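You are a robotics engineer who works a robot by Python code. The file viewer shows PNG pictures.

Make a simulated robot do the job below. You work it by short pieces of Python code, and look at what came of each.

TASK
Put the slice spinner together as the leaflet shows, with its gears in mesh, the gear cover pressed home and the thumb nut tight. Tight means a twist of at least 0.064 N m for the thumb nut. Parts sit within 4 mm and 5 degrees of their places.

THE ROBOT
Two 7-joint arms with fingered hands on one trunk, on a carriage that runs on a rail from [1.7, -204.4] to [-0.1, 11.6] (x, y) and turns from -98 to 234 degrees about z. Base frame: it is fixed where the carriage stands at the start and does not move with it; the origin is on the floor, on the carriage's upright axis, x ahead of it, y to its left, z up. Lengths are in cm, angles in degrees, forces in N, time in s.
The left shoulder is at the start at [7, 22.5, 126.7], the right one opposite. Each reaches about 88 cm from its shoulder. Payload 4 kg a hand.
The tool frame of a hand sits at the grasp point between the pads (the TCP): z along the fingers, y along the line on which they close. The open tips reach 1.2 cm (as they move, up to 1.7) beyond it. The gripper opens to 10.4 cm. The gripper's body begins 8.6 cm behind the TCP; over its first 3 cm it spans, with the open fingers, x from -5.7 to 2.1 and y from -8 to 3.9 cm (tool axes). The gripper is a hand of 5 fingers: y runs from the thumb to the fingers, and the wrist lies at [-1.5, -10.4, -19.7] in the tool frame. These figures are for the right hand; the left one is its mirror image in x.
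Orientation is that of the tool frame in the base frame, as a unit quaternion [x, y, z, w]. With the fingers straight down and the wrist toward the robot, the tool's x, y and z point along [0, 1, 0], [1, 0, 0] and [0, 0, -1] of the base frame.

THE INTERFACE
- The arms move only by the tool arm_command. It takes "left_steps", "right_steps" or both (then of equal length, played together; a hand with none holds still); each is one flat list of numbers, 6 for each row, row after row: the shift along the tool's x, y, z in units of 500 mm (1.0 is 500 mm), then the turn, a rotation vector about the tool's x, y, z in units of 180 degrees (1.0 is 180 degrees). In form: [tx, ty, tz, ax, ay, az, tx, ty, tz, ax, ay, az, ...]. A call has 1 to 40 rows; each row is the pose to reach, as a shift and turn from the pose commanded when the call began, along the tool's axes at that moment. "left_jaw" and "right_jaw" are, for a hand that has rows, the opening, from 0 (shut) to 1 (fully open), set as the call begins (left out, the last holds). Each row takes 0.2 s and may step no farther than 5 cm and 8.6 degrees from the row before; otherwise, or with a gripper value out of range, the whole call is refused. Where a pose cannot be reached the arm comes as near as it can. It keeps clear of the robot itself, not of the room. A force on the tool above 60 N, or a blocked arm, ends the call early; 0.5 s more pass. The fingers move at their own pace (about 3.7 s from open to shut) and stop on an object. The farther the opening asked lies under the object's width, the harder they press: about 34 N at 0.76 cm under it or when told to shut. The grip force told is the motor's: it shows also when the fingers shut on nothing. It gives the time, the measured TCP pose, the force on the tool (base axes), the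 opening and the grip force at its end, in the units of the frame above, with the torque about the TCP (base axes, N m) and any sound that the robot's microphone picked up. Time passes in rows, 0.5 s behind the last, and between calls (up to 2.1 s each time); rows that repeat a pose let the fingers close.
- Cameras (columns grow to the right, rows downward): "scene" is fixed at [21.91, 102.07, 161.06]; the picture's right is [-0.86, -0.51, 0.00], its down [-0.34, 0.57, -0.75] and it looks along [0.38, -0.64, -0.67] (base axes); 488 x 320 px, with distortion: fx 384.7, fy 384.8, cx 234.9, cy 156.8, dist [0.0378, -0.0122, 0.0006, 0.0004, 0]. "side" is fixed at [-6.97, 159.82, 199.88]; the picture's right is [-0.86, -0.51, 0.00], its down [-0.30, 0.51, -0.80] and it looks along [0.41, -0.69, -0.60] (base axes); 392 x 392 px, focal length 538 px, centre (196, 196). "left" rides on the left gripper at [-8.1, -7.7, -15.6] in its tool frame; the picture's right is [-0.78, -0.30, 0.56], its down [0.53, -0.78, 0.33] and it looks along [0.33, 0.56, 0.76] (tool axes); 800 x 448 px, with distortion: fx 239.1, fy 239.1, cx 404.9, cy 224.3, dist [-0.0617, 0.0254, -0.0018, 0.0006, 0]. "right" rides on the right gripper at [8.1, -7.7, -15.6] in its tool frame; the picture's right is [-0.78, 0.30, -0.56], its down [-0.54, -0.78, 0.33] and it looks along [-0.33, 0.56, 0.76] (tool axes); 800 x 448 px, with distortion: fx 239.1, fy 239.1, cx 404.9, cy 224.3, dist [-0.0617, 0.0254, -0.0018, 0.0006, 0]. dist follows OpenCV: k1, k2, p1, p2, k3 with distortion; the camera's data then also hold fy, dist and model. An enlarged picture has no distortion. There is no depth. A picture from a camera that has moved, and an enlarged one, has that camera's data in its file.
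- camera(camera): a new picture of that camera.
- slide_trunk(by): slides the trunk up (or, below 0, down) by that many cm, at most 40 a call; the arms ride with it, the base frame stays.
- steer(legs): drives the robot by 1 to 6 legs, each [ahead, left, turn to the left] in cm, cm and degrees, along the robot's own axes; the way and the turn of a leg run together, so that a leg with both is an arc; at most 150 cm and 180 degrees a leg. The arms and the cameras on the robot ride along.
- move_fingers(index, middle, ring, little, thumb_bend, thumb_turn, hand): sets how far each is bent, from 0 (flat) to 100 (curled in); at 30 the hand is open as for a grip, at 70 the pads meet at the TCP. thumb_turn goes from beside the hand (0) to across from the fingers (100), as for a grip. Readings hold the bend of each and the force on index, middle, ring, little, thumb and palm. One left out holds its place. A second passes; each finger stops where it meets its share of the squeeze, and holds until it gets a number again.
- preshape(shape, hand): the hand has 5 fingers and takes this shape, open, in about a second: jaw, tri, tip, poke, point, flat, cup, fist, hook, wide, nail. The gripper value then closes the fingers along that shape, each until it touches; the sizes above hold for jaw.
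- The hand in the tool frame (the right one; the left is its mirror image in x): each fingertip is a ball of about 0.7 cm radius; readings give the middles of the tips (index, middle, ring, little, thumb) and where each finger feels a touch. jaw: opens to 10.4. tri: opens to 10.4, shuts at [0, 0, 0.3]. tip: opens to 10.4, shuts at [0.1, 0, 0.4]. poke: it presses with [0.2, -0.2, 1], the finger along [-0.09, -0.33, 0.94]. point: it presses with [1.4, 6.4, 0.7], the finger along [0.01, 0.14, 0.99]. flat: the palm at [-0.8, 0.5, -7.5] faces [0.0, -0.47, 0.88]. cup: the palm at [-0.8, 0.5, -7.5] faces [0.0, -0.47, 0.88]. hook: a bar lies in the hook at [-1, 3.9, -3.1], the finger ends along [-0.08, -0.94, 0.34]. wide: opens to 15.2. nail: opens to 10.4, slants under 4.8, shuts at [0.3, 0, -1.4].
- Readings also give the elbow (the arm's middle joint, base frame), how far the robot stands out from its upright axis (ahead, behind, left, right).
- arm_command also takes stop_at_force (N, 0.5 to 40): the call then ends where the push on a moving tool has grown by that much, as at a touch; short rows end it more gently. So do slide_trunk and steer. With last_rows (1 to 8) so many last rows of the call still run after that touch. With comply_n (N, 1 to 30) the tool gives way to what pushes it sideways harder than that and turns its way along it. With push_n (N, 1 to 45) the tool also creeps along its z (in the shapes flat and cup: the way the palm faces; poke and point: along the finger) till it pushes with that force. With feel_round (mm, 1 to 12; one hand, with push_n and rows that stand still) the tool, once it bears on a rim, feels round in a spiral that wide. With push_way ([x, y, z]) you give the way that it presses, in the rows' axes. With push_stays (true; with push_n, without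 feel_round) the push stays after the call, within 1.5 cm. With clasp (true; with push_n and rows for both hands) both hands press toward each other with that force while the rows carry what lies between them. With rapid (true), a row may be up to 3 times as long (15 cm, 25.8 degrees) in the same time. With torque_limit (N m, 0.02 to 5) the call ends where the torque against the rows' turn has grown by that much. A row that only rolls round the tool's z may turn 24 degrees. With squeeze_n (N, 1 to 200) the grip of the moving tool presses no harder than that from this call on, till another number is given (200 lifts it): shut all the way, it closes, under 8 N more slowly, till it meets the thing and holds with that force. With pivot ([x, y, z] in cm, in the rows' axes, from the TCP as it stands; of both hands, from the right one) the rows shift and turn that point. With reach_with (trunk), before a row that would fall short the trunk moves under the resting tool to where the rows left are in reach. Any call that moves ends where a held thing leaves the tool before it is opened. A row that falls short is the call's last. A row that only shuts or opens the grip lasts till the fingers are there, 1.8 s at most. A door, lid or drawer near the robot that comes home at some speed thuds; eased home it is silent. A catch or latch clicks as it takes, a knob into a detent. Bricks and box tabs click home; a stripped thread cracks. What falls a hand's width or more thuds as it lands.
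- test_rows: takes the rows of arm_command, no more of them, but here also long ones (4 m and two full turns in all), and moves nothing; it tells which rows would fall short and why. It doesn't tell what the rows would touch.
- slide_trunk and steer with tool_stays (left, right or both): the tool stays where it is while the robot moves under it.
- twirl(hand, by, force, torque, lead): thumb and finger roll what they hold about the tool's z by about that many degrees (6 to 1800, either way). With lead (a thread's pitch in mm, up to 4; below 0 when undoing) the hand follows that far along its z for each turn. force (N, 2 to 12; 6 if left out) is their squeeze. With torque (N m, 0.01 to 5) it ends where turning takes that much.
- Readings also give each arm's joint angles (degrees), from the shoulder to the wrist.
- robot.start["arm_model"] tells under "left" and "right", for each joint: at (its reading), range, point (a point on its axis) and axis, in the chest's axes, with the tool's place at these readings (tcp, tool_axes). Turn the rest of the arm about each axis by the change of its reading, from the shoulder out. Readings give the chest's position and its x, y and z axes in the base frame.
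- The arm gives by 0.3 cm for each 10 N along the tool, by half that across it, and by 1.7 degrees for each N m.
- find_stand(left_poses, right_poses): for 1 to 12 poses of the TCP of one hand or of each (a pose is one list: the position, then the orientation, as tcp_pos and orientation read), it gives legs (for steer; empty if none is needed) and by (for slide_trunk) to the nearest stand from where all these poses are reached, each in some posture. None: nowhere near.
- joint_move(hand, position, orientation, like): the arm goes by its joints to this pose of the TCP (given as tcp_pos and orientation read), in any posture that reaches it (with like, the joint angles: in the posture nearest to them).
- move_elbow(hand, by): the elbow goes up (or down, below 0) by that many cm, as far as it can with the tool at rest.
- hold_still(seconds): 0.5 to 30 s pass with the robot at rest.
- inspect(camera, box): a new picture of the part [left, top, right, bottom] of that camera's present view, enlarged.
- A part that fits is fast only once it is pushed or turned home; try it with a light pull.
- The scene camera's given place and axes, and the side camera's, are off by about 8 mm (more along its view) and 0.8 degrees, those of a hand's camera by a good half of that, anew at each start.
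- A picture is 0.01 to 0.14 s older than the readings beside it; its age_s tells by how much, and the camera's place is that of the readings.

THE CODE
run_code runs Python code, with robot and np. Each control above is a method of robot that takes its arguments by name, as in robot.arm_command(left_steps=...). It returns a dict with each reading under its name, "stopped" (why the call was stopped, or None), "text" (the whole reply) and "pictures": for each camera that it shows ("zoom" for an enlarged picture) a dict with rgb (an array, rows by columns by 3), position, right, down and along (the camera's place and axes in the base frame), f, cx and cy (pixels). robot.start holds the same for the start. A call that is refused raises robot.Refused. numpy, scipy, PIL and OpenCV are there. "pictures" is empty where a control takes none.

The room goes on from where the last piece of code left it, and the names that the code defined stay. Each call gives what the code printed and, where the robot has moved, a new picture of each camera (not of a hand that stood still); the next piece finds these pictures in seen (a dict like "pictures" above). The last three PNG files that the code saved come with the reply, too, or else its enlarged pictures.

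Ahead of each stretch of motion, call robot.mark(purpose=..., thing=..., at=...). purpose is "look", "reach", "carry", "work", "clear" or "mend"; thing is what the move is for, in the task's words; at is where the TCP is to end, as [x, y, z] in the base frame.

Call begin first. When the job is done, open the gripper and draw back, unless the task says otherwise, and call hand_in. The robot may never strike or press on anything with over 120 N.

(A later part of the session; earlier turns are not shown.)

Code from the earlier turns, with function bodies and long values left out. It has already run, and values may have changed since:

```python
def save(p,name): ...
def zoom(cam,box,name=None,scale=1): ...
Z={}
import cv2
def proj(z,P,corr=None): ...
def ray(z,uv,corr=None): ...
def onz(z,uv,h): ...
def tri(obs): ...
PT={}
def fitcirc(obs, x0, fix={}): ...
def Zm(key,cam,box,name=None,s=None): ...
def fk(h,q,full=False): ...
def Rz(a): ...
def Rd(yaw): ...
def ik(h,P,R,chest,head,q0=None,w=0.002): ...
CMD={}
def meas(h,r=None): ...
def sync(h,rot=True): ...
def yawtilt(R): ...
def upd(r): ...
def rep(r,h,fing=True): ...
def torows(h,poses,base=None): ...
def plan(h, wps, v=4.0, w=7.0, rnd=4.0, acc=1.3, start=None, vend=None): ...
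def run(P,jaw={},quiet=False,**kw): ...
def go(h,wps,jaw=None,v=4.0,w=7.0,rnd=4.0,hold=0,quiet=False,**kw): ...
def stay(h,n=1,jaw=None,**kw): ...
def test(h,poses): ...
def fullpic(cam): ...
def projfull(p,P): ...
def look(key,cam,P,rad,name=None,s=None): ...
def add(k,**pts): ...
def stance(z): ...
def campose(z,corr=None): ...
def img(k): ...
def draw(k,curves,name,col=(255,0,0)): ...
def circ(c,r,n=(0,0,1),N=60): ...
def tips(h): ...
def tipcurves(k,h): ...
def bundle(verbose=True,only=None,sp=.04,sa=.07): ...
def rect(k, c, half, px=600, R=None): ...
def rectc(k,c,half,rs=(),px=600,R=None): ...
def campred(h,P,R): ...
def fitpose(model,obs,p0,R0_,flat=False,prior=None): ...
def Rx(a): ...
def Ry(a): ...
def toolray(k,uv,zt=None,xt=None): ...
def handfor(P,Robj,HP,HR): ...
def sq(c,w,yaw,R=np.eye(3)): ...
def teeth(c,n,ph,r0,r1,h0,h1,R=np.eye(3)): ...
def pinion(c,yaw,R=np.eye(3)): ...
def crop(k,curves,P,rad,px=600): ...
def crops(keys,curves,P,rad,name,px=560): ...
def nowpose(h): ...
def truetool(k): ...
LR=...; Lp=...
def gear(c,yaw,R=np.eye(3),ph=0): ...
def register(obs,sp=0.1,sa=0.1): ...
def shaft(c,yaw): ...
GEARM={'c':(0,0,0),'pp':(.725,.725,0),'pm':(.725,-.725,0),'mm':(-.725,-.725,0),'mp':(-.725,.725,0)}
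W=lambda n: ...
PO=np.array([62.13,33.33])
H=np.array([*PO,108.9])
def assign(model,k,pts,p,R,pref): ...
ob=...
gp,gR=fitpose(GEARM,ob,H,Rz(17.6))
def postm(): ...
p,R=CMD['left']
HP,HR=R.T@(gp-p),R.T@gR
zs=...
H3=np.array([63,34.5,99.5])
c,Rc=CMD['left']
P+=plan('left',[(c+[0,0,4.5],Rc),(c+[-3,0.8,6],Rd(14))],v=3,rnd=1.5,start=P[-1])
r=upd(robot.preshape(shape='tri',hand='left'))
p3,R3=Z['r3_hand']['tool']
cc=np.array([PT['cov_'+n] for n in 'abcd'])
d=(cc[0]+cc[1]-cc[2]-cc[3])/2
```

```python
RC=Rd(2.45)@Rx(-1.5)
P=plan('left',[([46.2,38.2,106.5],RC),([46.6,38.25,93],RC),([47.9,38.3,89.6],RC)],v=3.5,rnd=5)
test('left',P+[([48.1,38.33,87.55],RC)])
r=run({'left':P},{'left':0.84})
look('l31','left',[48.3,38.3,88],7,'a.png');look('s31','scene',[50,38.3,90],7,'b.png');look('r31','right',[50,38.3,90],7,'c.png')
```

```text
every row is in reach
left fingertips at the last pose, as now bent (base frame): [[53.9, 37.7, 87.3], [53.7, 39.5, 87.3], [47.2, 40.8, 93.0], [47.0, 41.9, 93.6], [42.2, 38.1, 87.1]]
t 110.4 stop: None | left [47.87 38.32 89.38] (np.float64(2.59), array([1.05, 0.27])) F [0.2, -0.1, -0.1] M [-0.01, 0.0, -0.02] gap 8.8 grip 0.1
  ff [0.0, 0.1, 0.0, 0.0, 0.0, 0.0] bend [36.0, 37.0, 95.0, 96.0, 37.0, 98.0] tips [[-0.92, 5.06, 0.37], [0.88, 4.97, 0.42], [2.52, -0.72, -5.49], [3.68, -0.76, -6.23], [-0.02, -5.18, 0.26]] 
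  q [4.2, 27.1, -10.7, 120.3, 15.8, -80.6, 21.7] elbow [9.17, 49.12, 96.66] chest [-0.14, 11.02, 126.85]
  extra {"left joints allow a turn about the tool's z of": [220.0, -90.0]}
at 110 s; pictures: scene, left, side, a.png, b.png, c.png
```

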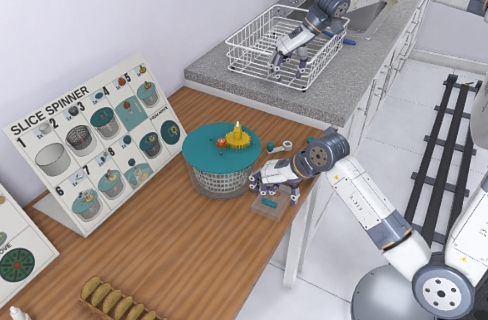

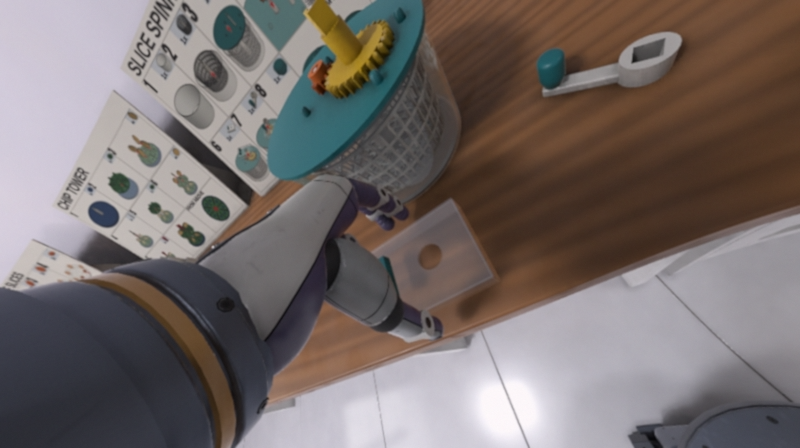

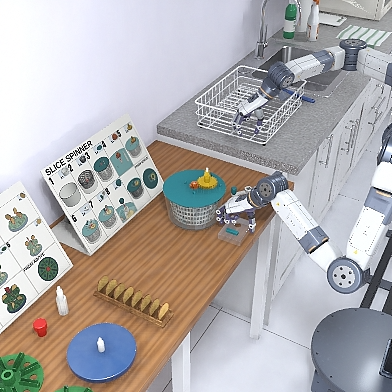

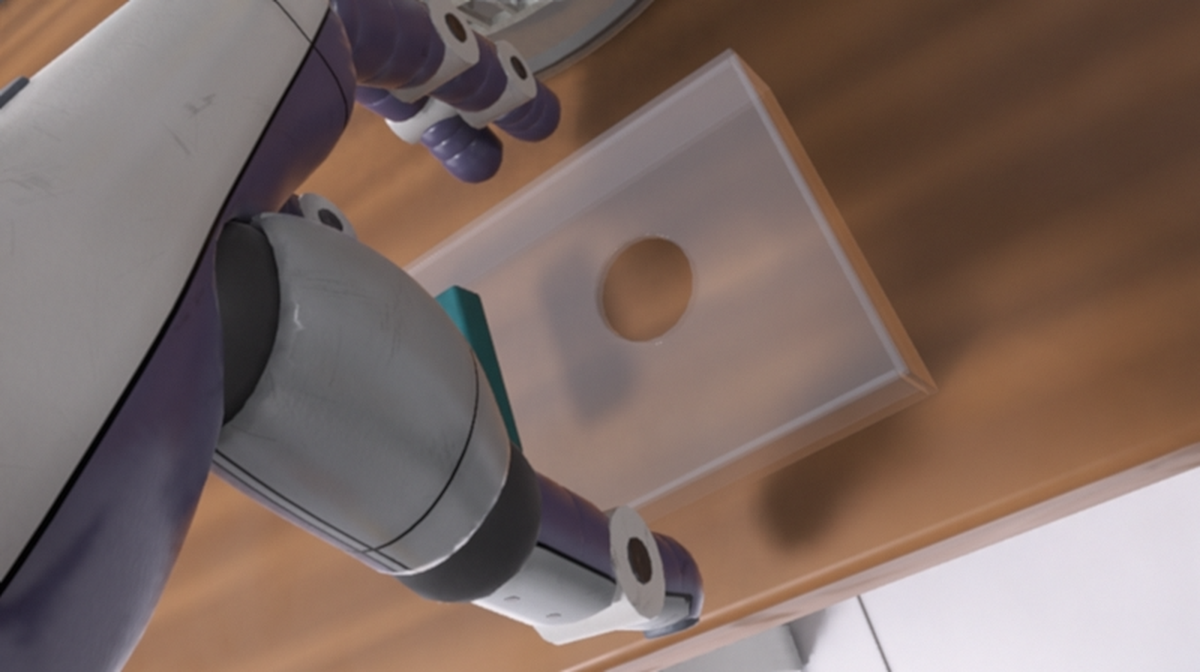

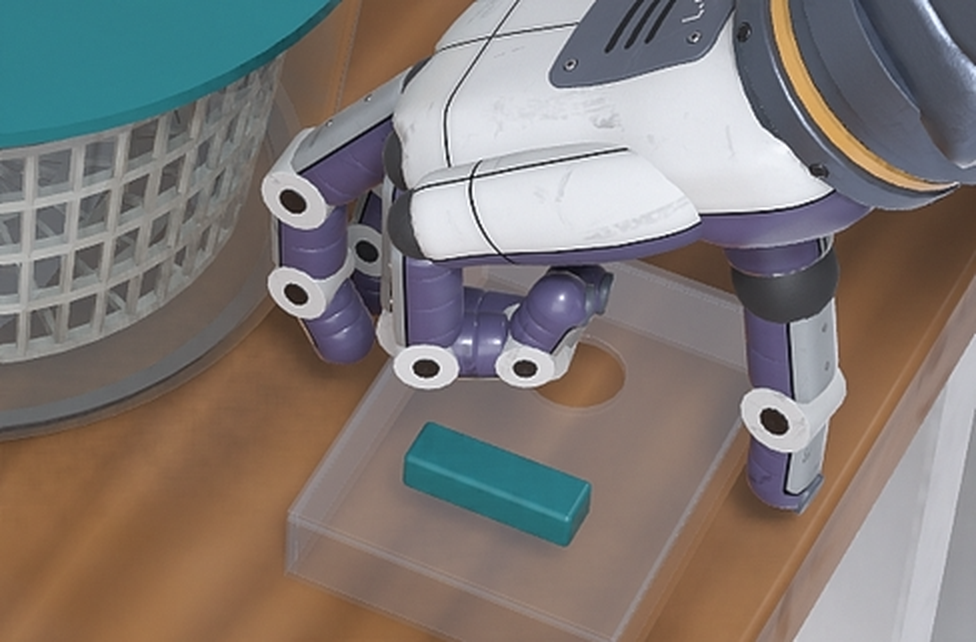

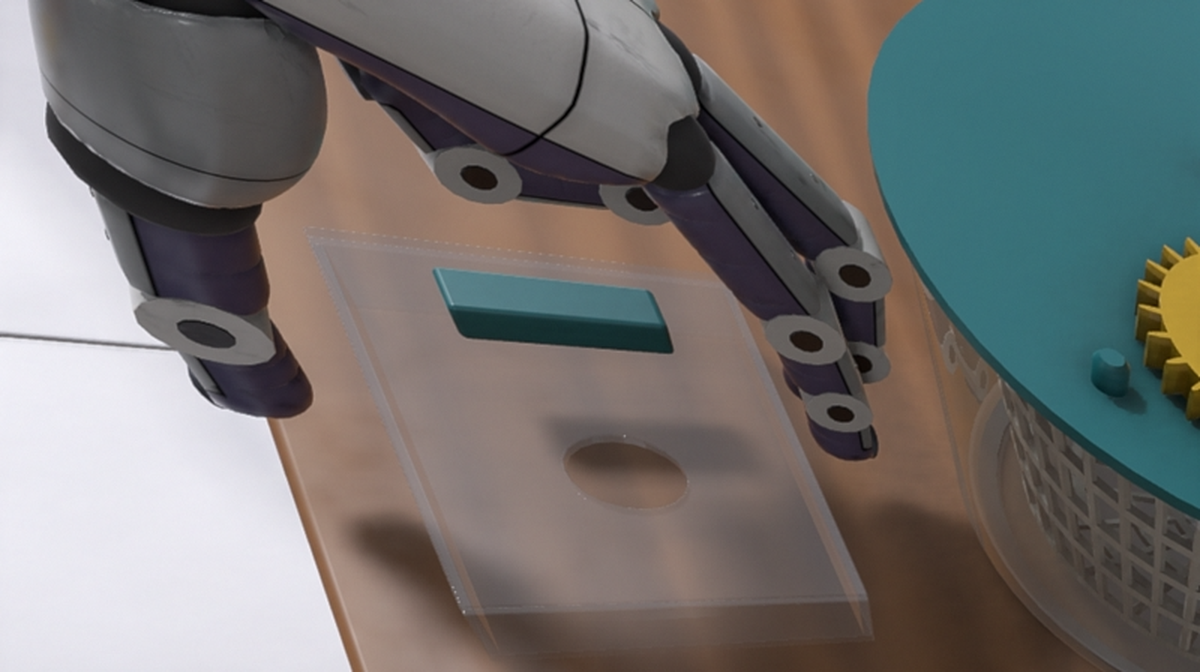

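```python
register({'l31':{'cov_a':(730,48),'cov_b':(910,372),'cov_hole':(645,289)}})
pt,Rt=truetool('l31');print(pt,CMD['left'][0])
CMD['left']=(pt.copy(),CMD['left'][1])
Gc=np.array([48.3,38.33,87.5])
r=go('left',[([48.2,38.33,88.9],RC),(Gc,RC)],v=1.0,rnd=0.3)
r=stay('left',3,jaw=0.0,squeeze_n=22)
look('l32','left',[48.3,38.3,88],7,'a.png');look('s32','scene',[49,38.3,88],7,'b.png');look('r32','right',[49,38.3,88],7,'c.png')
```

```text
reg ['l31'] [ 0.11 -0.08  0.08  0.02  0.05  0.05] [ 1.69  0.96 -0.22 -0.5  -1.12 -0.53]
[47.96 38.39 89.34] [47.9 38.3 89.6]
t 111.6 stop: None | left [48.25 38.22 87.67] (np.float64(2.59), array([1.05, 0.27])) F [-0.4, 0.1, 0.2] M [0.0, -0.04, 0.02] gap 8.8 grip 0.0
  ff [0.1, 0.0, 0.0, 0.0, 0.0, 0.1] bend [36.0, 37.0, 95.0, 96.0, 37.0, 98.0] tips [[-0.92, 5.06, 0.37], [0.88, 4.97, 0.42], [2.52, -0.72, -5.49], [3.68, -0.76, -6.23], [-0.02, -5.18, 0.26]] 
  q [3.3, 26.4, -11.5, 117.7, 14.6, -77.4, 21.5] elbow [8.6, 48.84, 96.59] chest [-0.14, 11.02, 126.85]
  extra {"left joints allow a turn about the tool's z of": [220.0, -90.0]}
t 113.4 stop: None | left [48.27 38.23 87.69] (np.float64(2.59), array([1.05, 0.27])) F [-0.4, -0.4, 0.0] M [0.01, -0.01, 0.03] gap 7.18 grip 22.3
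  ff [9.9, 11.0, 0.0, 0.0, 21.0, 0.0] bend [42.0, 42.0, 100.0, 100.0, 44.0, 99.0] tips [[-0.83, 4.29, 0.43], [0.81, 4.26, 0.36], [2.5, -0.67, -6.22], [3.56, -0.75, -6.63], [-0.03, -4.5, 0.23]] 
  q [3.3, 26.4, -11.5, 117.8, 14.6, -77.4, 21.5] elbow [8.6, 48.84, 96.59] chest [-0.14, 11.02, 126.85]
  extra {'left_mean force': [0.14, -0.01, 0.06], 'left_touch': [[-0.92, 3.92, 0.36], [0.86, 3.95, 0.47], None, None, [-0.07, -3.92, 0.31]], 'right_mean force': [-0.02, -0.13, 0.12], "left joints allow a turn about the tool's z of": [220.0, -90.0]}
at 113 s; pictures: scene, left, side, a.png, b.png, c.png
```

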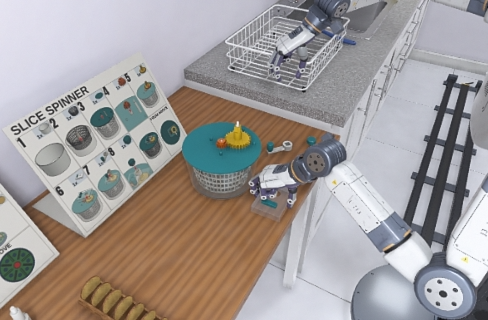

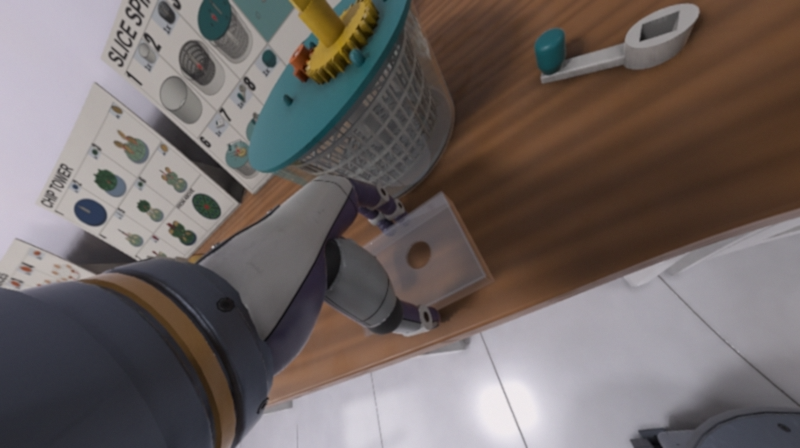

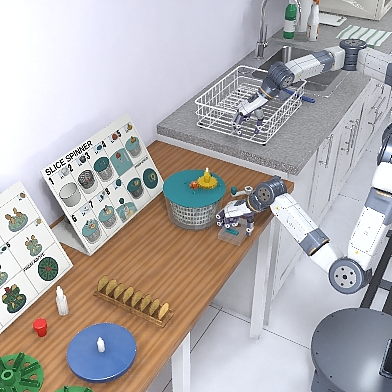

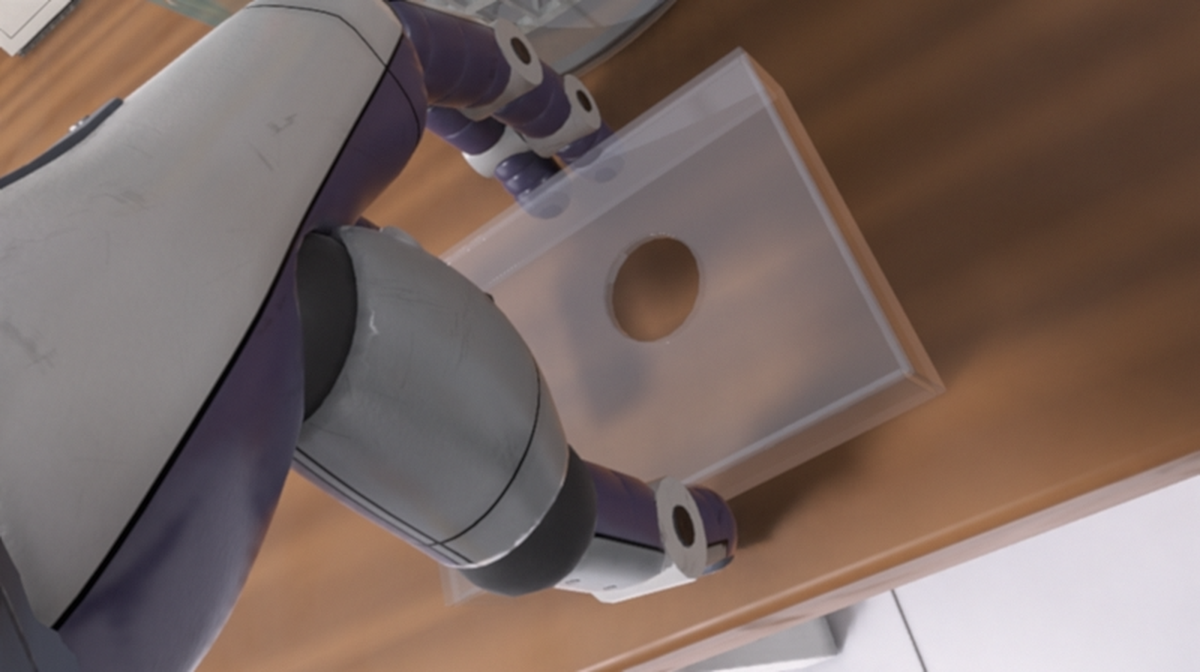

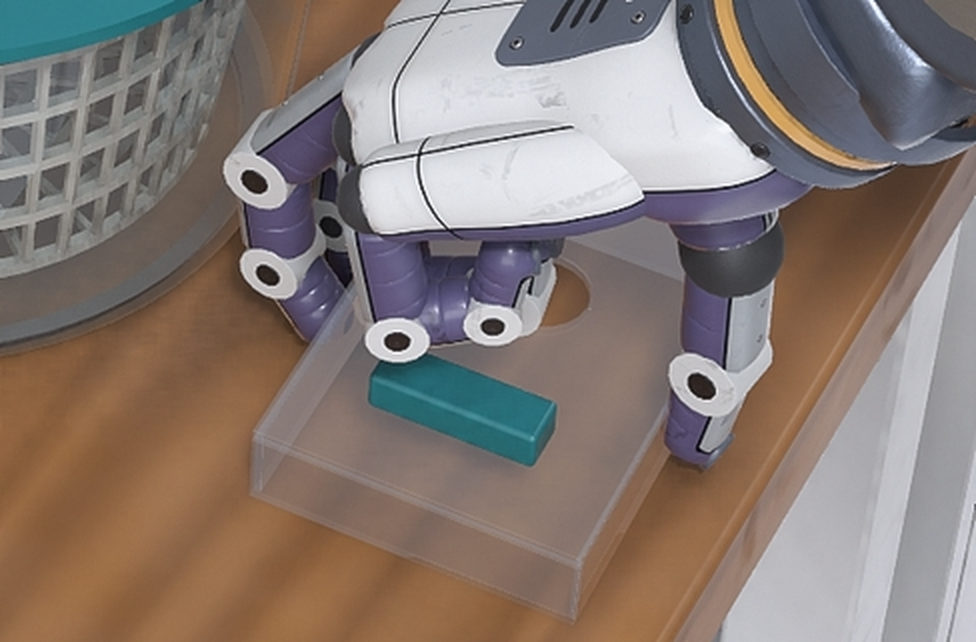

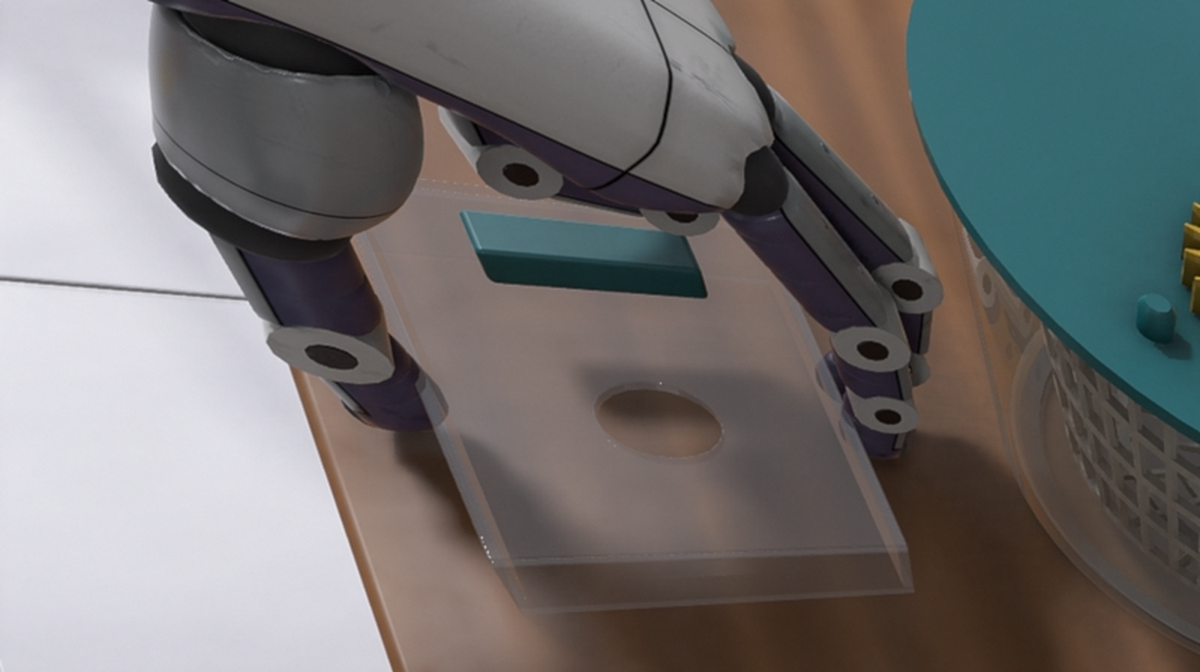

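```python
COVM={'h':(0,0,0),'a':(3.92,3.89,0),'b':(3.92,-3.89,0),'c':(-6.85,-3.89,0),'d':(-6.85,3.89,0)}
for n in 'abcd': COVM[n+'L']=COVM[n][:2]+(-2.05,)
cp,cR=fitpose(COVM,{'s32':{'d':(251,434),'c':(581,562)},'r32':{'h':(659,423),'a':(907,546),'b':(493,566)}},np.array([48.3,36.9,87.96]),Rz(-87.5),flat=True)
p,R=CMD['left'];HP,HR=R.T@(cp-p),R.T@cR
LY=-124.2
T1=handfor([*PO,107.6],Rz(LY),HP,HR);T2=handfor([*PO,103.3],Rz(LY),HP,HR)
robot.mark(purpose='carry',thing='gear cover',at=list(handfor([*PO,99.41],Rz(LY),HP,HR)[0]))
P=plan('left',[([46.3,38.3,93],RC),([46.6,38,107.5],Rz(-5)@RC),T1,T2],v=3.0,rnd=3.5)
test('left',P)
r=run({'left':P})
H4=np.array([63,34.5,100.5])
look('l33','left',H4,7.5,'a.png');look('s33','scene',H4,7,'b.png');look('r33','right',H4,7,'c.png')
```

```text
pos [48.27 36.97 87.96] yaw -87.68 normal lean [0. 0.] res [ 2.3  2.4  0.3  5.2  4.4  1.9  1.8  4.6 -1.3 -2.2]
every row is in reach
left fingertips at the last pose, as now bent (base frame): [[66.0, 31.1, 102.7], [66.9, 32.5, 102.7], [63.6, 36.8, 109.1], [64.2, 37.8, 109.6], [59.3, 36.8, 102.6]]
t 117.0 stop: None | left [ 62.91  34.25 102.94] (np.float64(-34.2), array([ 0.89, -0.7 ])) F [-0.4, -0.1, -0.9] M [0.01, 0.02, 0.0] gap 7.17 grip 22.2
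  ff [10.0, 11.1, 0.0, 0.1, 20.9, 0.1] bend [42.0, 42.0, 100.0, 100.0, 44.0, 99.0] tips [[-0.83, 4.29, 0.43], [0.81, 4.26, 0.36], [2.48, -0.47, -6.51], [3.69, -0.59, -7.04], [-0.03, -4.5, 0.23]] 
  q [46.1, 28.4, -23.8, 89.3, 52.1, -83.8, -11.2] elbow [27.77, 50.72, 107.17] chest [-0.13, 11.02, 126.84]
  extra {'left_touch': [[-0.89, 3.89, 0.38], [0.79, 3.86, 0.32], None, None, [0.02, -3.92, 0.29]], "left joints allow a turn about the tool's z of": [100.0, -90.0]}
at 117 s; pictures: scene, left, side, a.png, b.png, c.png
```

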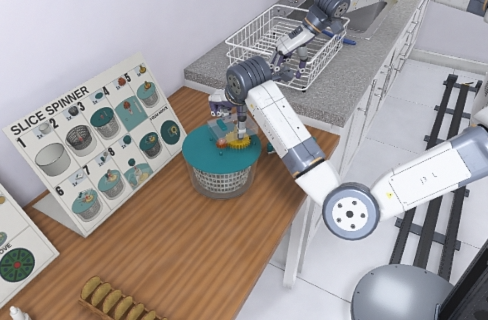

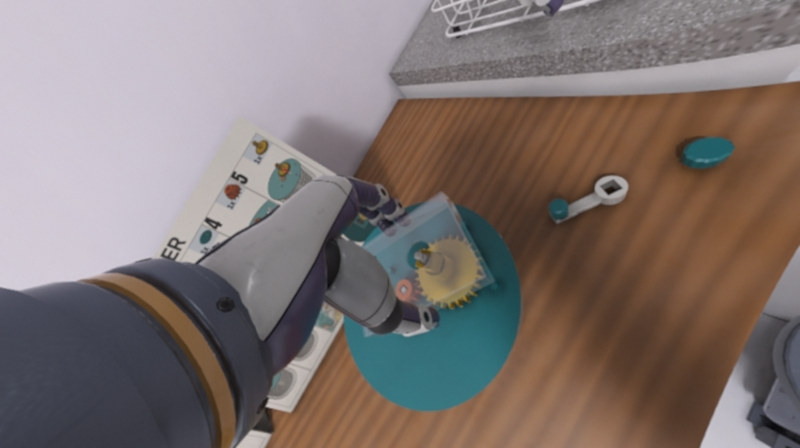

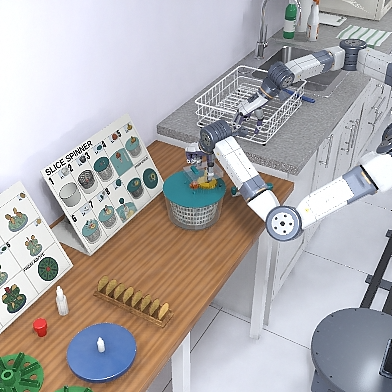

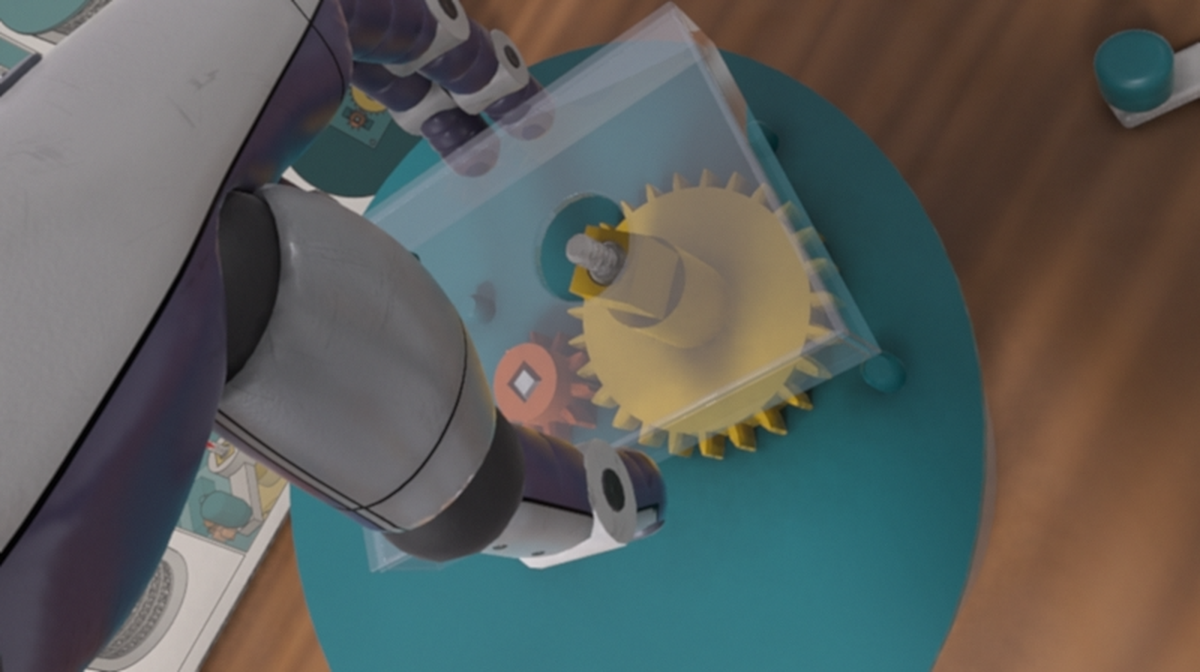

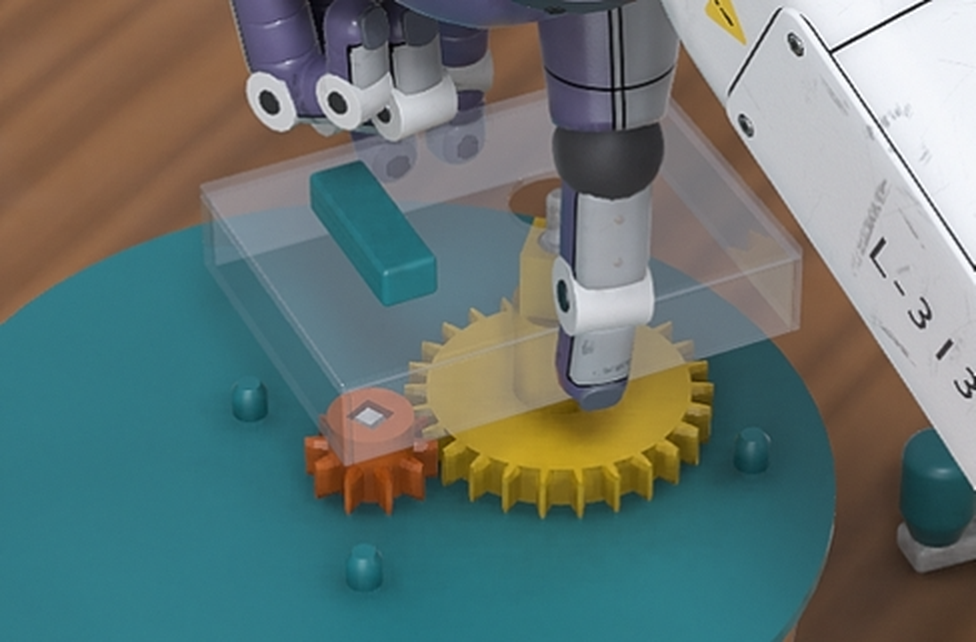

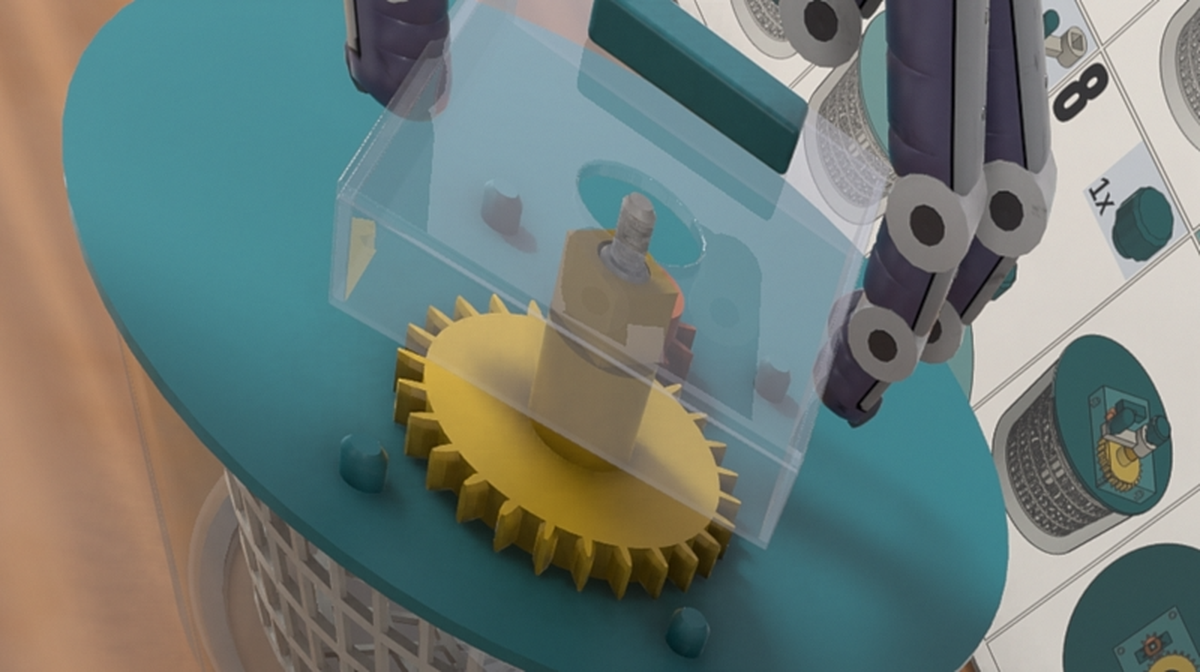

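```python
PT['pin_c']=np.array([64.67,37.12,99.02])
print(proj('s33',PT['Lb']),proj('s33',PT['Lc']),proj('s33',PT['Ld']))
register({'l33':{'Lpt':(577,247),'Lb':(874,371),'pin_c':(523,382)}})
register({'r33':{'Lpt':(639,203),'La':(690,614),'Lb':(363,443),'Lc':(502,187)}})
ob={'l33':{'h':(583,247),'a':(671,1),'b':(850,334),'bL':(882,351),'cL':(372,573)},
's33':{'d':(200,186),'c':(343,383),'b':(803,250),'bL':(799,328),'cL':(345,466),'dL':(204,262)},
'r33':{'h':(641,213),'b':(336,181),'a':(800,459),'aL':(766,549),'bL':(329,301)}}
cp,cR=fitpose(COVM,ob,[*PO,103.3],Rz(LY));print('centre',cp+cR@[-1.465,0,-2.05],'pegs',np.mean([PT['L'+n] for n in 'abcd'],0))
d=(PT['La']+PT['Lb']-PT['Lc']-PT['Ld']);print(np.degrees(np.arctan2(d[1],d[0])))
def coverm(p,R):
    t=[p+R@np.array(COVM[n]) for n in 'abcda'];b=[p+R@np.array(COVM[n+'L']) for n in 'abcda']
    return [t,b,circ(p,1.17,R[:,2])]+[[t[i],b[i]] for i in range(4)]
crops(['l33','s33','r33'],coverm(cp,cR),cp+cR@[-1.2,0,-1],7,'a.png',px=640)
```

```text
[750.23 435.07] [362.32 553.74] [247.04 383.93]
reg ['l33'] [-0.01  0.01  0.02 -0.01  0.06 -0.11] [-2.24  0.57  0.39 -0.95  2.18  0.45]
reg ['r33'] [ 0.14  0.05  0.   -0.05  0.03  0.02] [ 0.58 -0.8  -0.36  1.56  0.74 -0.75 -0.79  0.35]
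pos [ 62.16  33.32 103.48] yaw -123.52 normal lean [-0.25 -2.05] res [ -6.4   2.4  -1.1   7.1  -6.9  -1.3  -6.9   6.3  50.    6.8  -5.   -8.   -0.9  -9.7  -1.2   0.1  -3.2  -0.3  -2.7 -13.6  -6.9  -6.7  -1.6  -3.3   0.3   4.1
  -2.7   9.3  -3.9  -3.5  -1.8  -6. ]
centre [ 62.98  34.61 101.48] pegs [62.94 34.56 98.14]
-124.12788714092198
at 117 s; pictures: a.png
```

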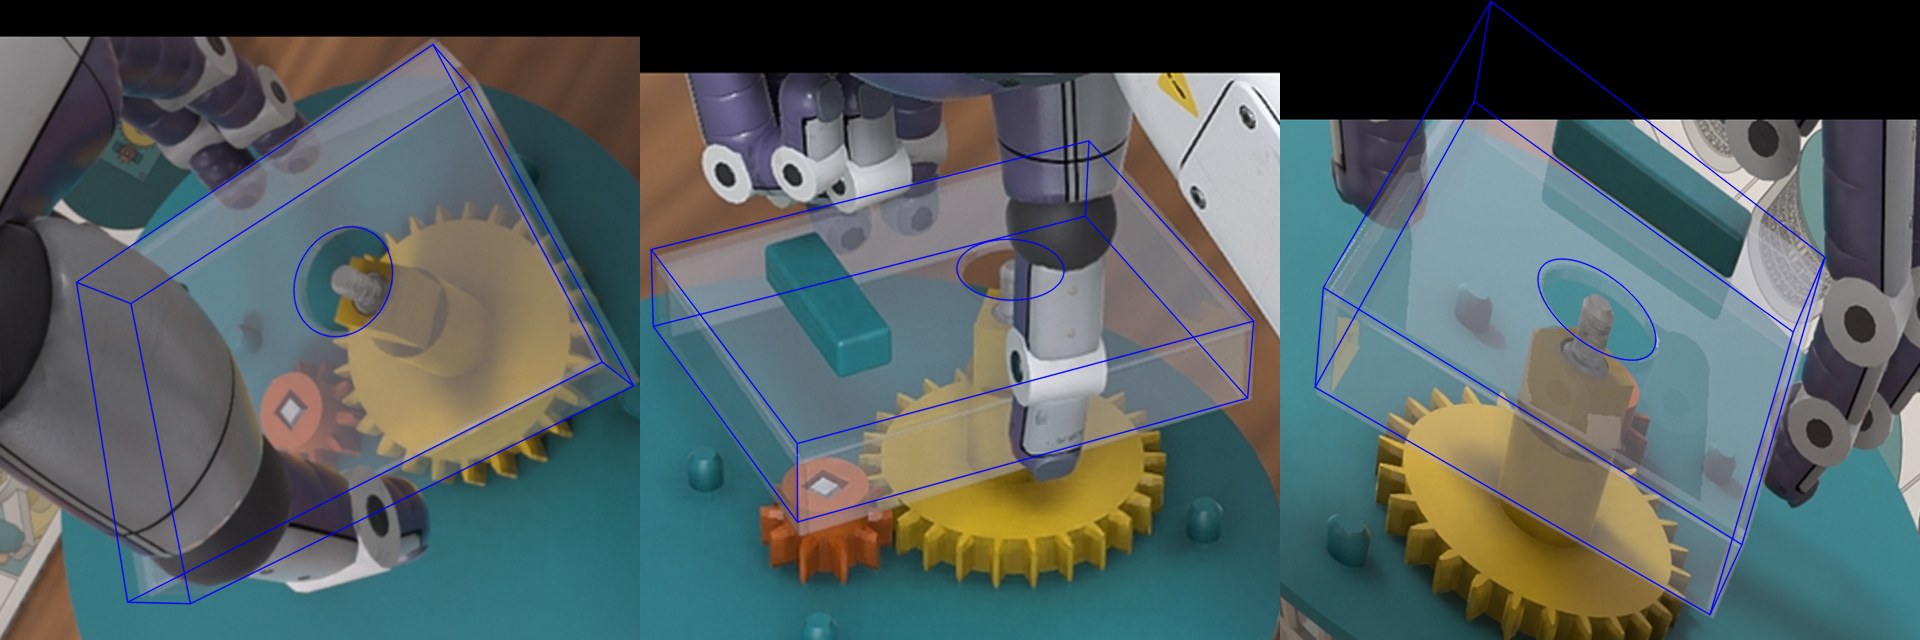

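```python
ob['l33']['c']=ob['l33'].pop('cL')
cp,cR=fitpose(COVM,ob,[*PO,103.3],Rz(LY));print('centre',cp+cR@[-1.465,0,-2.05],'pegs',np.mean([PT['L'+n] for n in 'abcd'],0))
# has the lid moved in the scene view?
a=rect('s22l',[62.9,40.3,97.8],1.2,200).astype(np.float32).mean(2);b=rect('s33',[62.9,40.3,97.8],1.2,200).astype(np.float32).mean(2)
def shift(k1,k2,P,half=0.9):
    a=rect(k1,P,half,120).astype(np.float32).mean(2);b=rect(k2,P,half*1.5,180).astype(np.float32).mean(2)
    m=cv2.matchTemplate(b,a,cv2.TM_CCOEFF_NORMED);i,j=np.unravel_index(m.argmax(),m.shape);return -np.array([i-30,j-30])*half/60,round(float(m.max()),2)
for n in 'bcd': print(n,shift('s22l','s33',PT['L'+n]-[0,0,.4],.7))
crops(['l33','s33','r33'],coverm(cp,cR),cp+cR@[-1.2,0,-1],7,'a.png',px=640)
```

```text
pos [ 62.14  33.24 103.42] yaw -124.02 normal lean [-0.01  0.73] res [-2.2  0.5 -0.6  0.2 -4.5 -1.7 -1.6  1.3  1.4  0.5 -1.2 -1.6 -0.2  4.5  1.  -0.8  1.4 -3.4  0.8 -2.3 -0.4 -2.7 -2.4  2.2 -1.7  3.5 -1.   4.  -1.1 -3.6 -2.2
 -1.6]
centre [ 62.96  34.43 101.36] pegs [62.94 34.56 98.14]
b (array([-0.05,  0.03]), 0.85)
c (array([-0.05,  0.02]), 0.89)
d (array([-0.03, -0.01]), 0.95)
at 117 s; pictures: a.png
```

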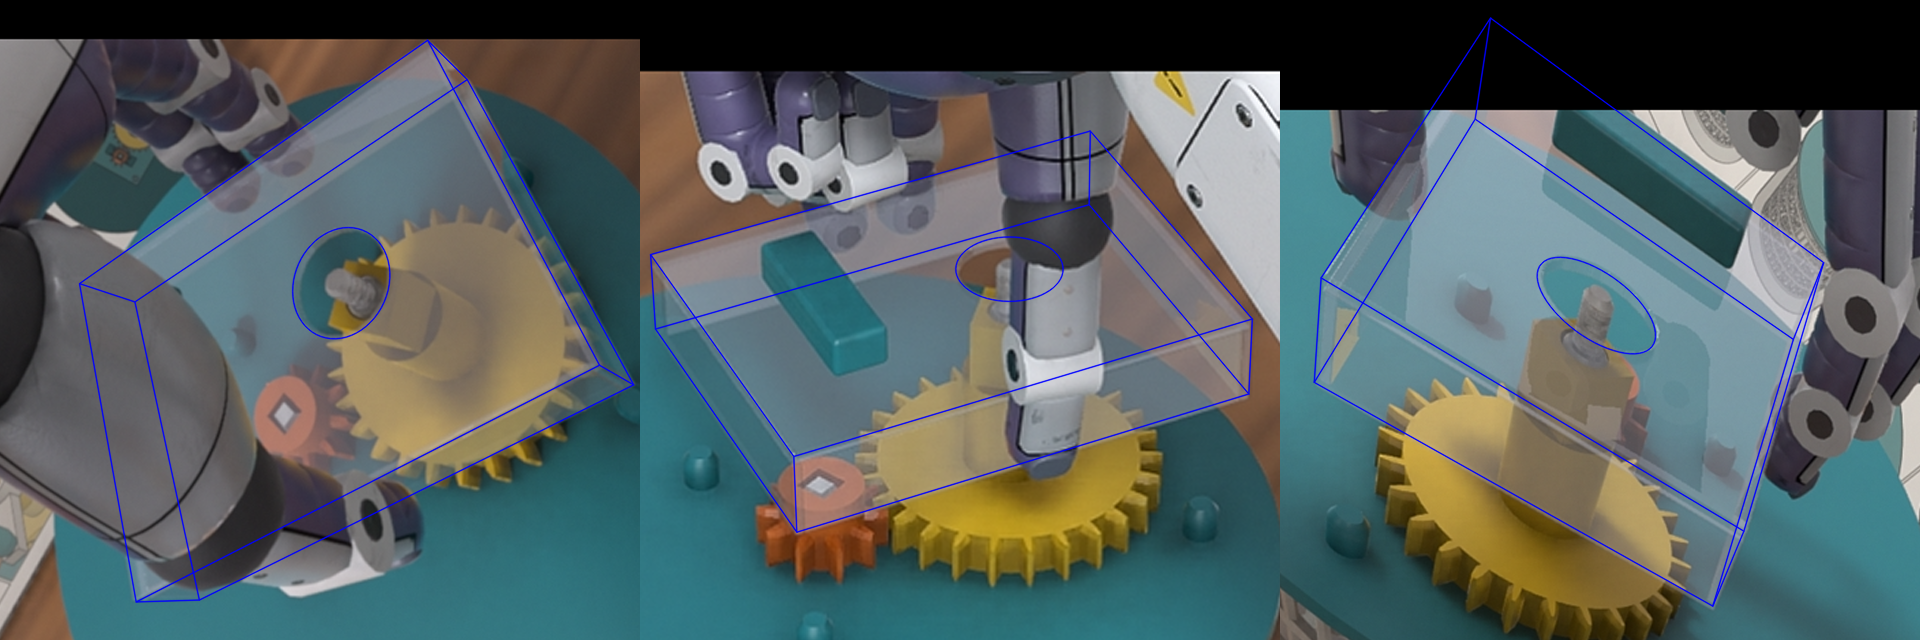

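```python
p,R=CMD['left'];HP,HR=R.T@(cp-p),R.T@cR
zs=[103.3,103.05,102.8,102.55,102.3,102.0,101.65,101.3,101.0,100.7,100.45,100.25,100.05,99.88,99.72,99.56,99.4,99.25]
P=[handfor([62.11,33.335,z],Rz(-124.15),HP,HR) for z in zs]
r=run({'left':P},stop_at_force=6)
H4=np.array([63,34.5,99])
look('l34','left',H4,7.5,'a.png');look('s34','scene',H4,7,'b.png');look('r34','right',H4,7,'c.png')
```

```text
t 120.9 stop: None | left [62.88 34.34 99.04] (np.float64(-34.21), array([ 1.23, -0.13])) F [-0.1, 0.3, 3.2] M [-0.01, -0.02, 0.02] gap 7.17 grip 22.0
  ff [9.9, 11.4, 0.0, 0.0, 20.9, 0.1] bend [42.0, 42.0, 100.0, 100.0, 44.0, 99.0] tips [[-0.83, 4.29, 0.43], [0.86, 4.32, 0.39], [2.48, -0.47, -6.51], [3.69, -0.59, -7.04], [-0.11, -4.39, 0.32]] 
  q [42.4, 28.4, -24.6, 88.2, 50.3, -79.2, -13.0] elbow [26.83, 50.33, 105.77] chest [-0.2, 11.0, 126.84]
  extra {'left_touch': [[-0.88, 3.98, 0.43], [0.87, 3.91, 0.43], None, None, [0.03, -3.89, 0.25]], "left joints allow a turn about the tool's z of": [100.0, -130.0], 'heard': 'snap'}
at 121 s; pictures: scene, left, side, a.png, b.png, c.png
```

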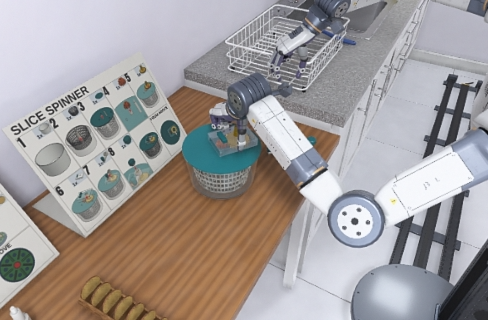

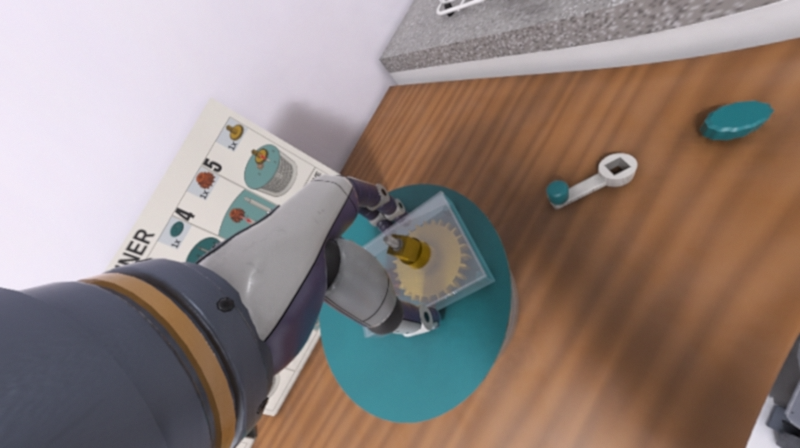

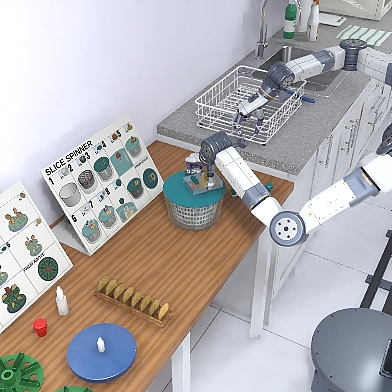

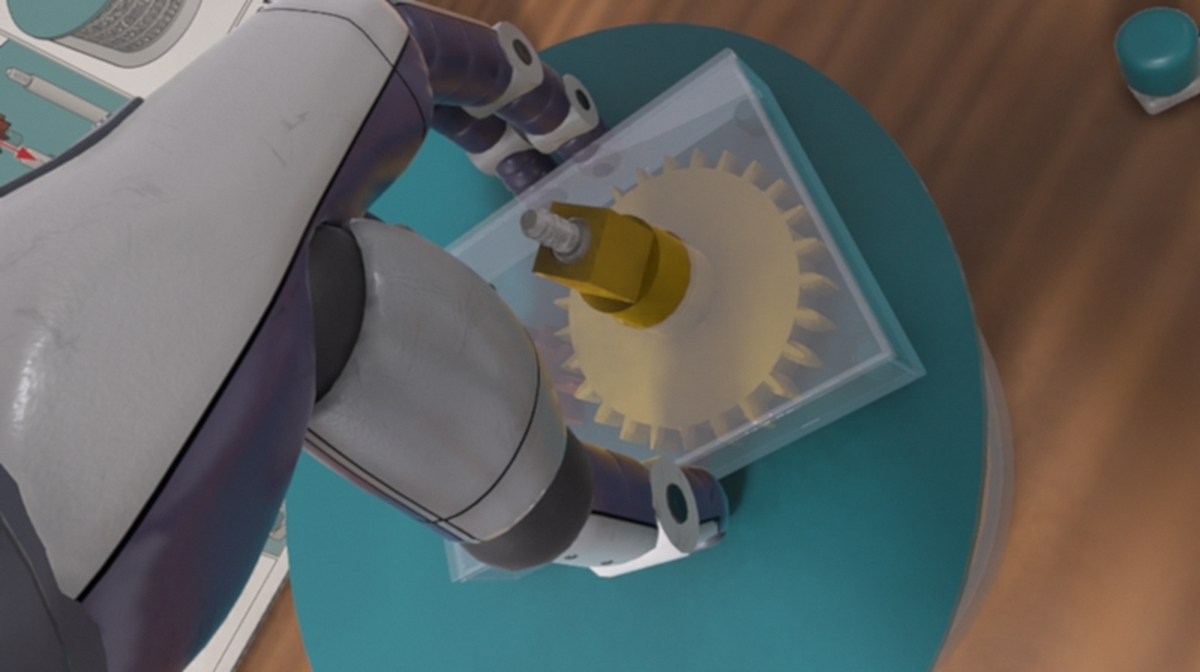

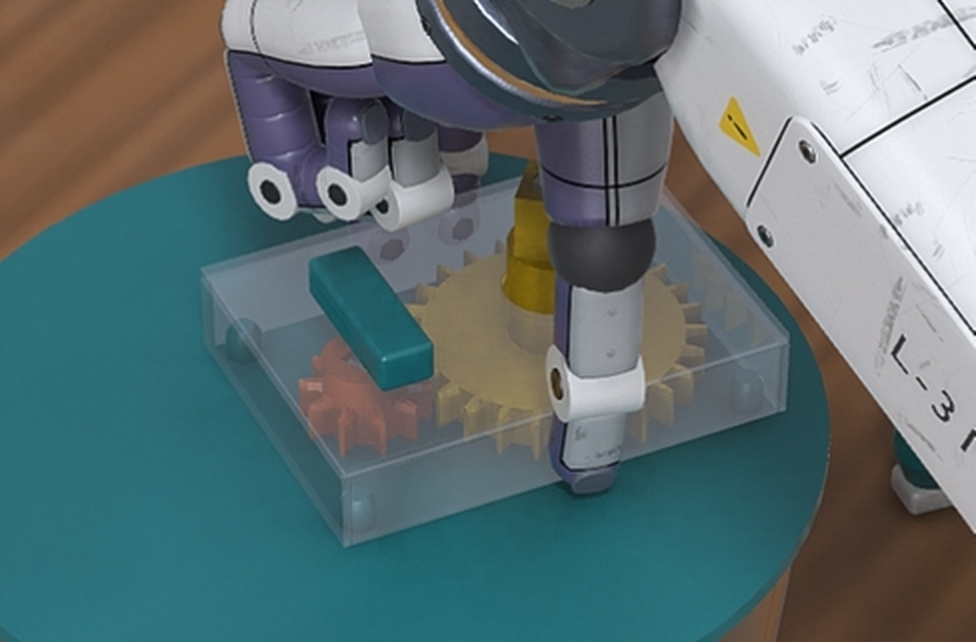

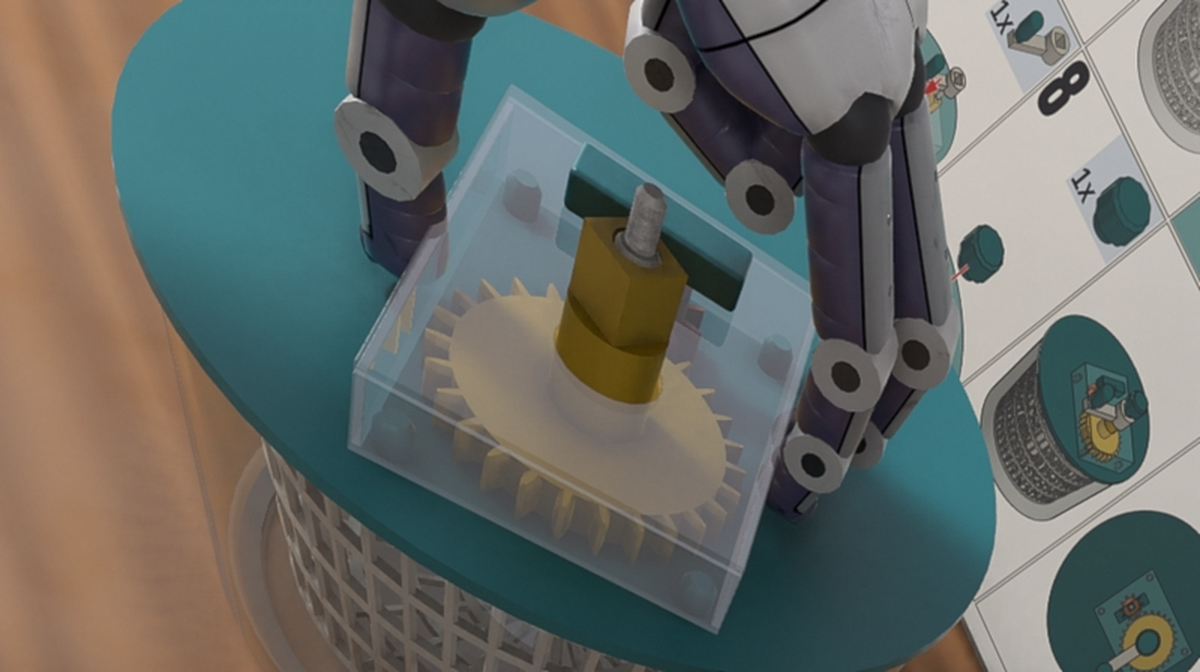

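```python
robot.mark(purpose='work',thing='gear cover',at=list(CMD['left'][0]))
c,Rc=CMD['left']
r=run({'left':[(c+[0,0,-d],Rc) for d in (0.15,0.3,0.45,0.55,0.55,0.55)]})
look('l35','left',H4,7.5,'a.png');look('s35','scene',H4,7,'b.png');look('r35','right',H4,7,'c.png')
register({'r34':{'Lpt':(651,190),'La':(700,578),'Lc':(522,178),'Ld':(778,341)}})
cp,cR=fitpose(COVM,{'s34':{'d':(200,270),'c':(341,465),'b':(789,333),'bL':(785,410),'cL':(344,548),'dL':(204,345)},'r34':{'b':(353,363),'a':(742,570),'aL':(718,634),'bL':(347,448),'c':(511,84)}},[*PO,99.4],Rz(LY))
```

```text
t 122.2 stop: None | left [62.79 34.38 98.97] (np.float64(-34.06), array([ 1.54, -0.22])) F [-1.1, 1.6, 10.4] M [0.03, 0.09, 0.05] gap 7.12 grip 22.4
  ff [9.2, 10.8, 0.0, 0.0, 21.1, 0.0] bend [42.0, 43.0, 100.0, 100.0, 44.0, 99.0] tips [[-0.83, 4.29, 0.43], [0.86, 4.32, 0.39], [2.48, -0.47, -6.51], [3.69, -0.59, -7.04], [0.0, -4.36, 0.33]] 
  q [42.3, 28.3, -24.7, 88.1, 50.1, -78.8, -13.0] elbow [26.44, 50.51, 105.36] chest [-0.33, 10.96, 126.71]
  extra {'left_mean force': [-0.7, 1.35, 10.56], 'left_touch': [[-1.01, 3.93, 0.45], [0.98, 3.96, 0.38], None, None, [-0.09, -3.91, 0.32]], 'right_mean force': [0.13, -0.06, -0.05], "left joints allow a turn about the tool's z of": [100.0, -130.0]}
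reg ['r34'] [ 0.12  0.07  0.06  0.01 -0.    0.09] [ 1.18  0.8  -0.93  0.47 -0.28 -0.83  0.14 -0.44]
pos [62.15 33.31 99.52] yaw -123.65 normal lean [ 0.3  -0.36] res [-1.6  0.   0.   5.8  0.   1.1  0.3 -3.3 -0.6 -3.7 -1.5 -2.7  0.4  0.8  0.5  3.6 -2.1 -0.1 -0.5 -2.3 -2.1  0.2]
at 122 s; pictures: scene, side, a.png, b.png, c.png
```

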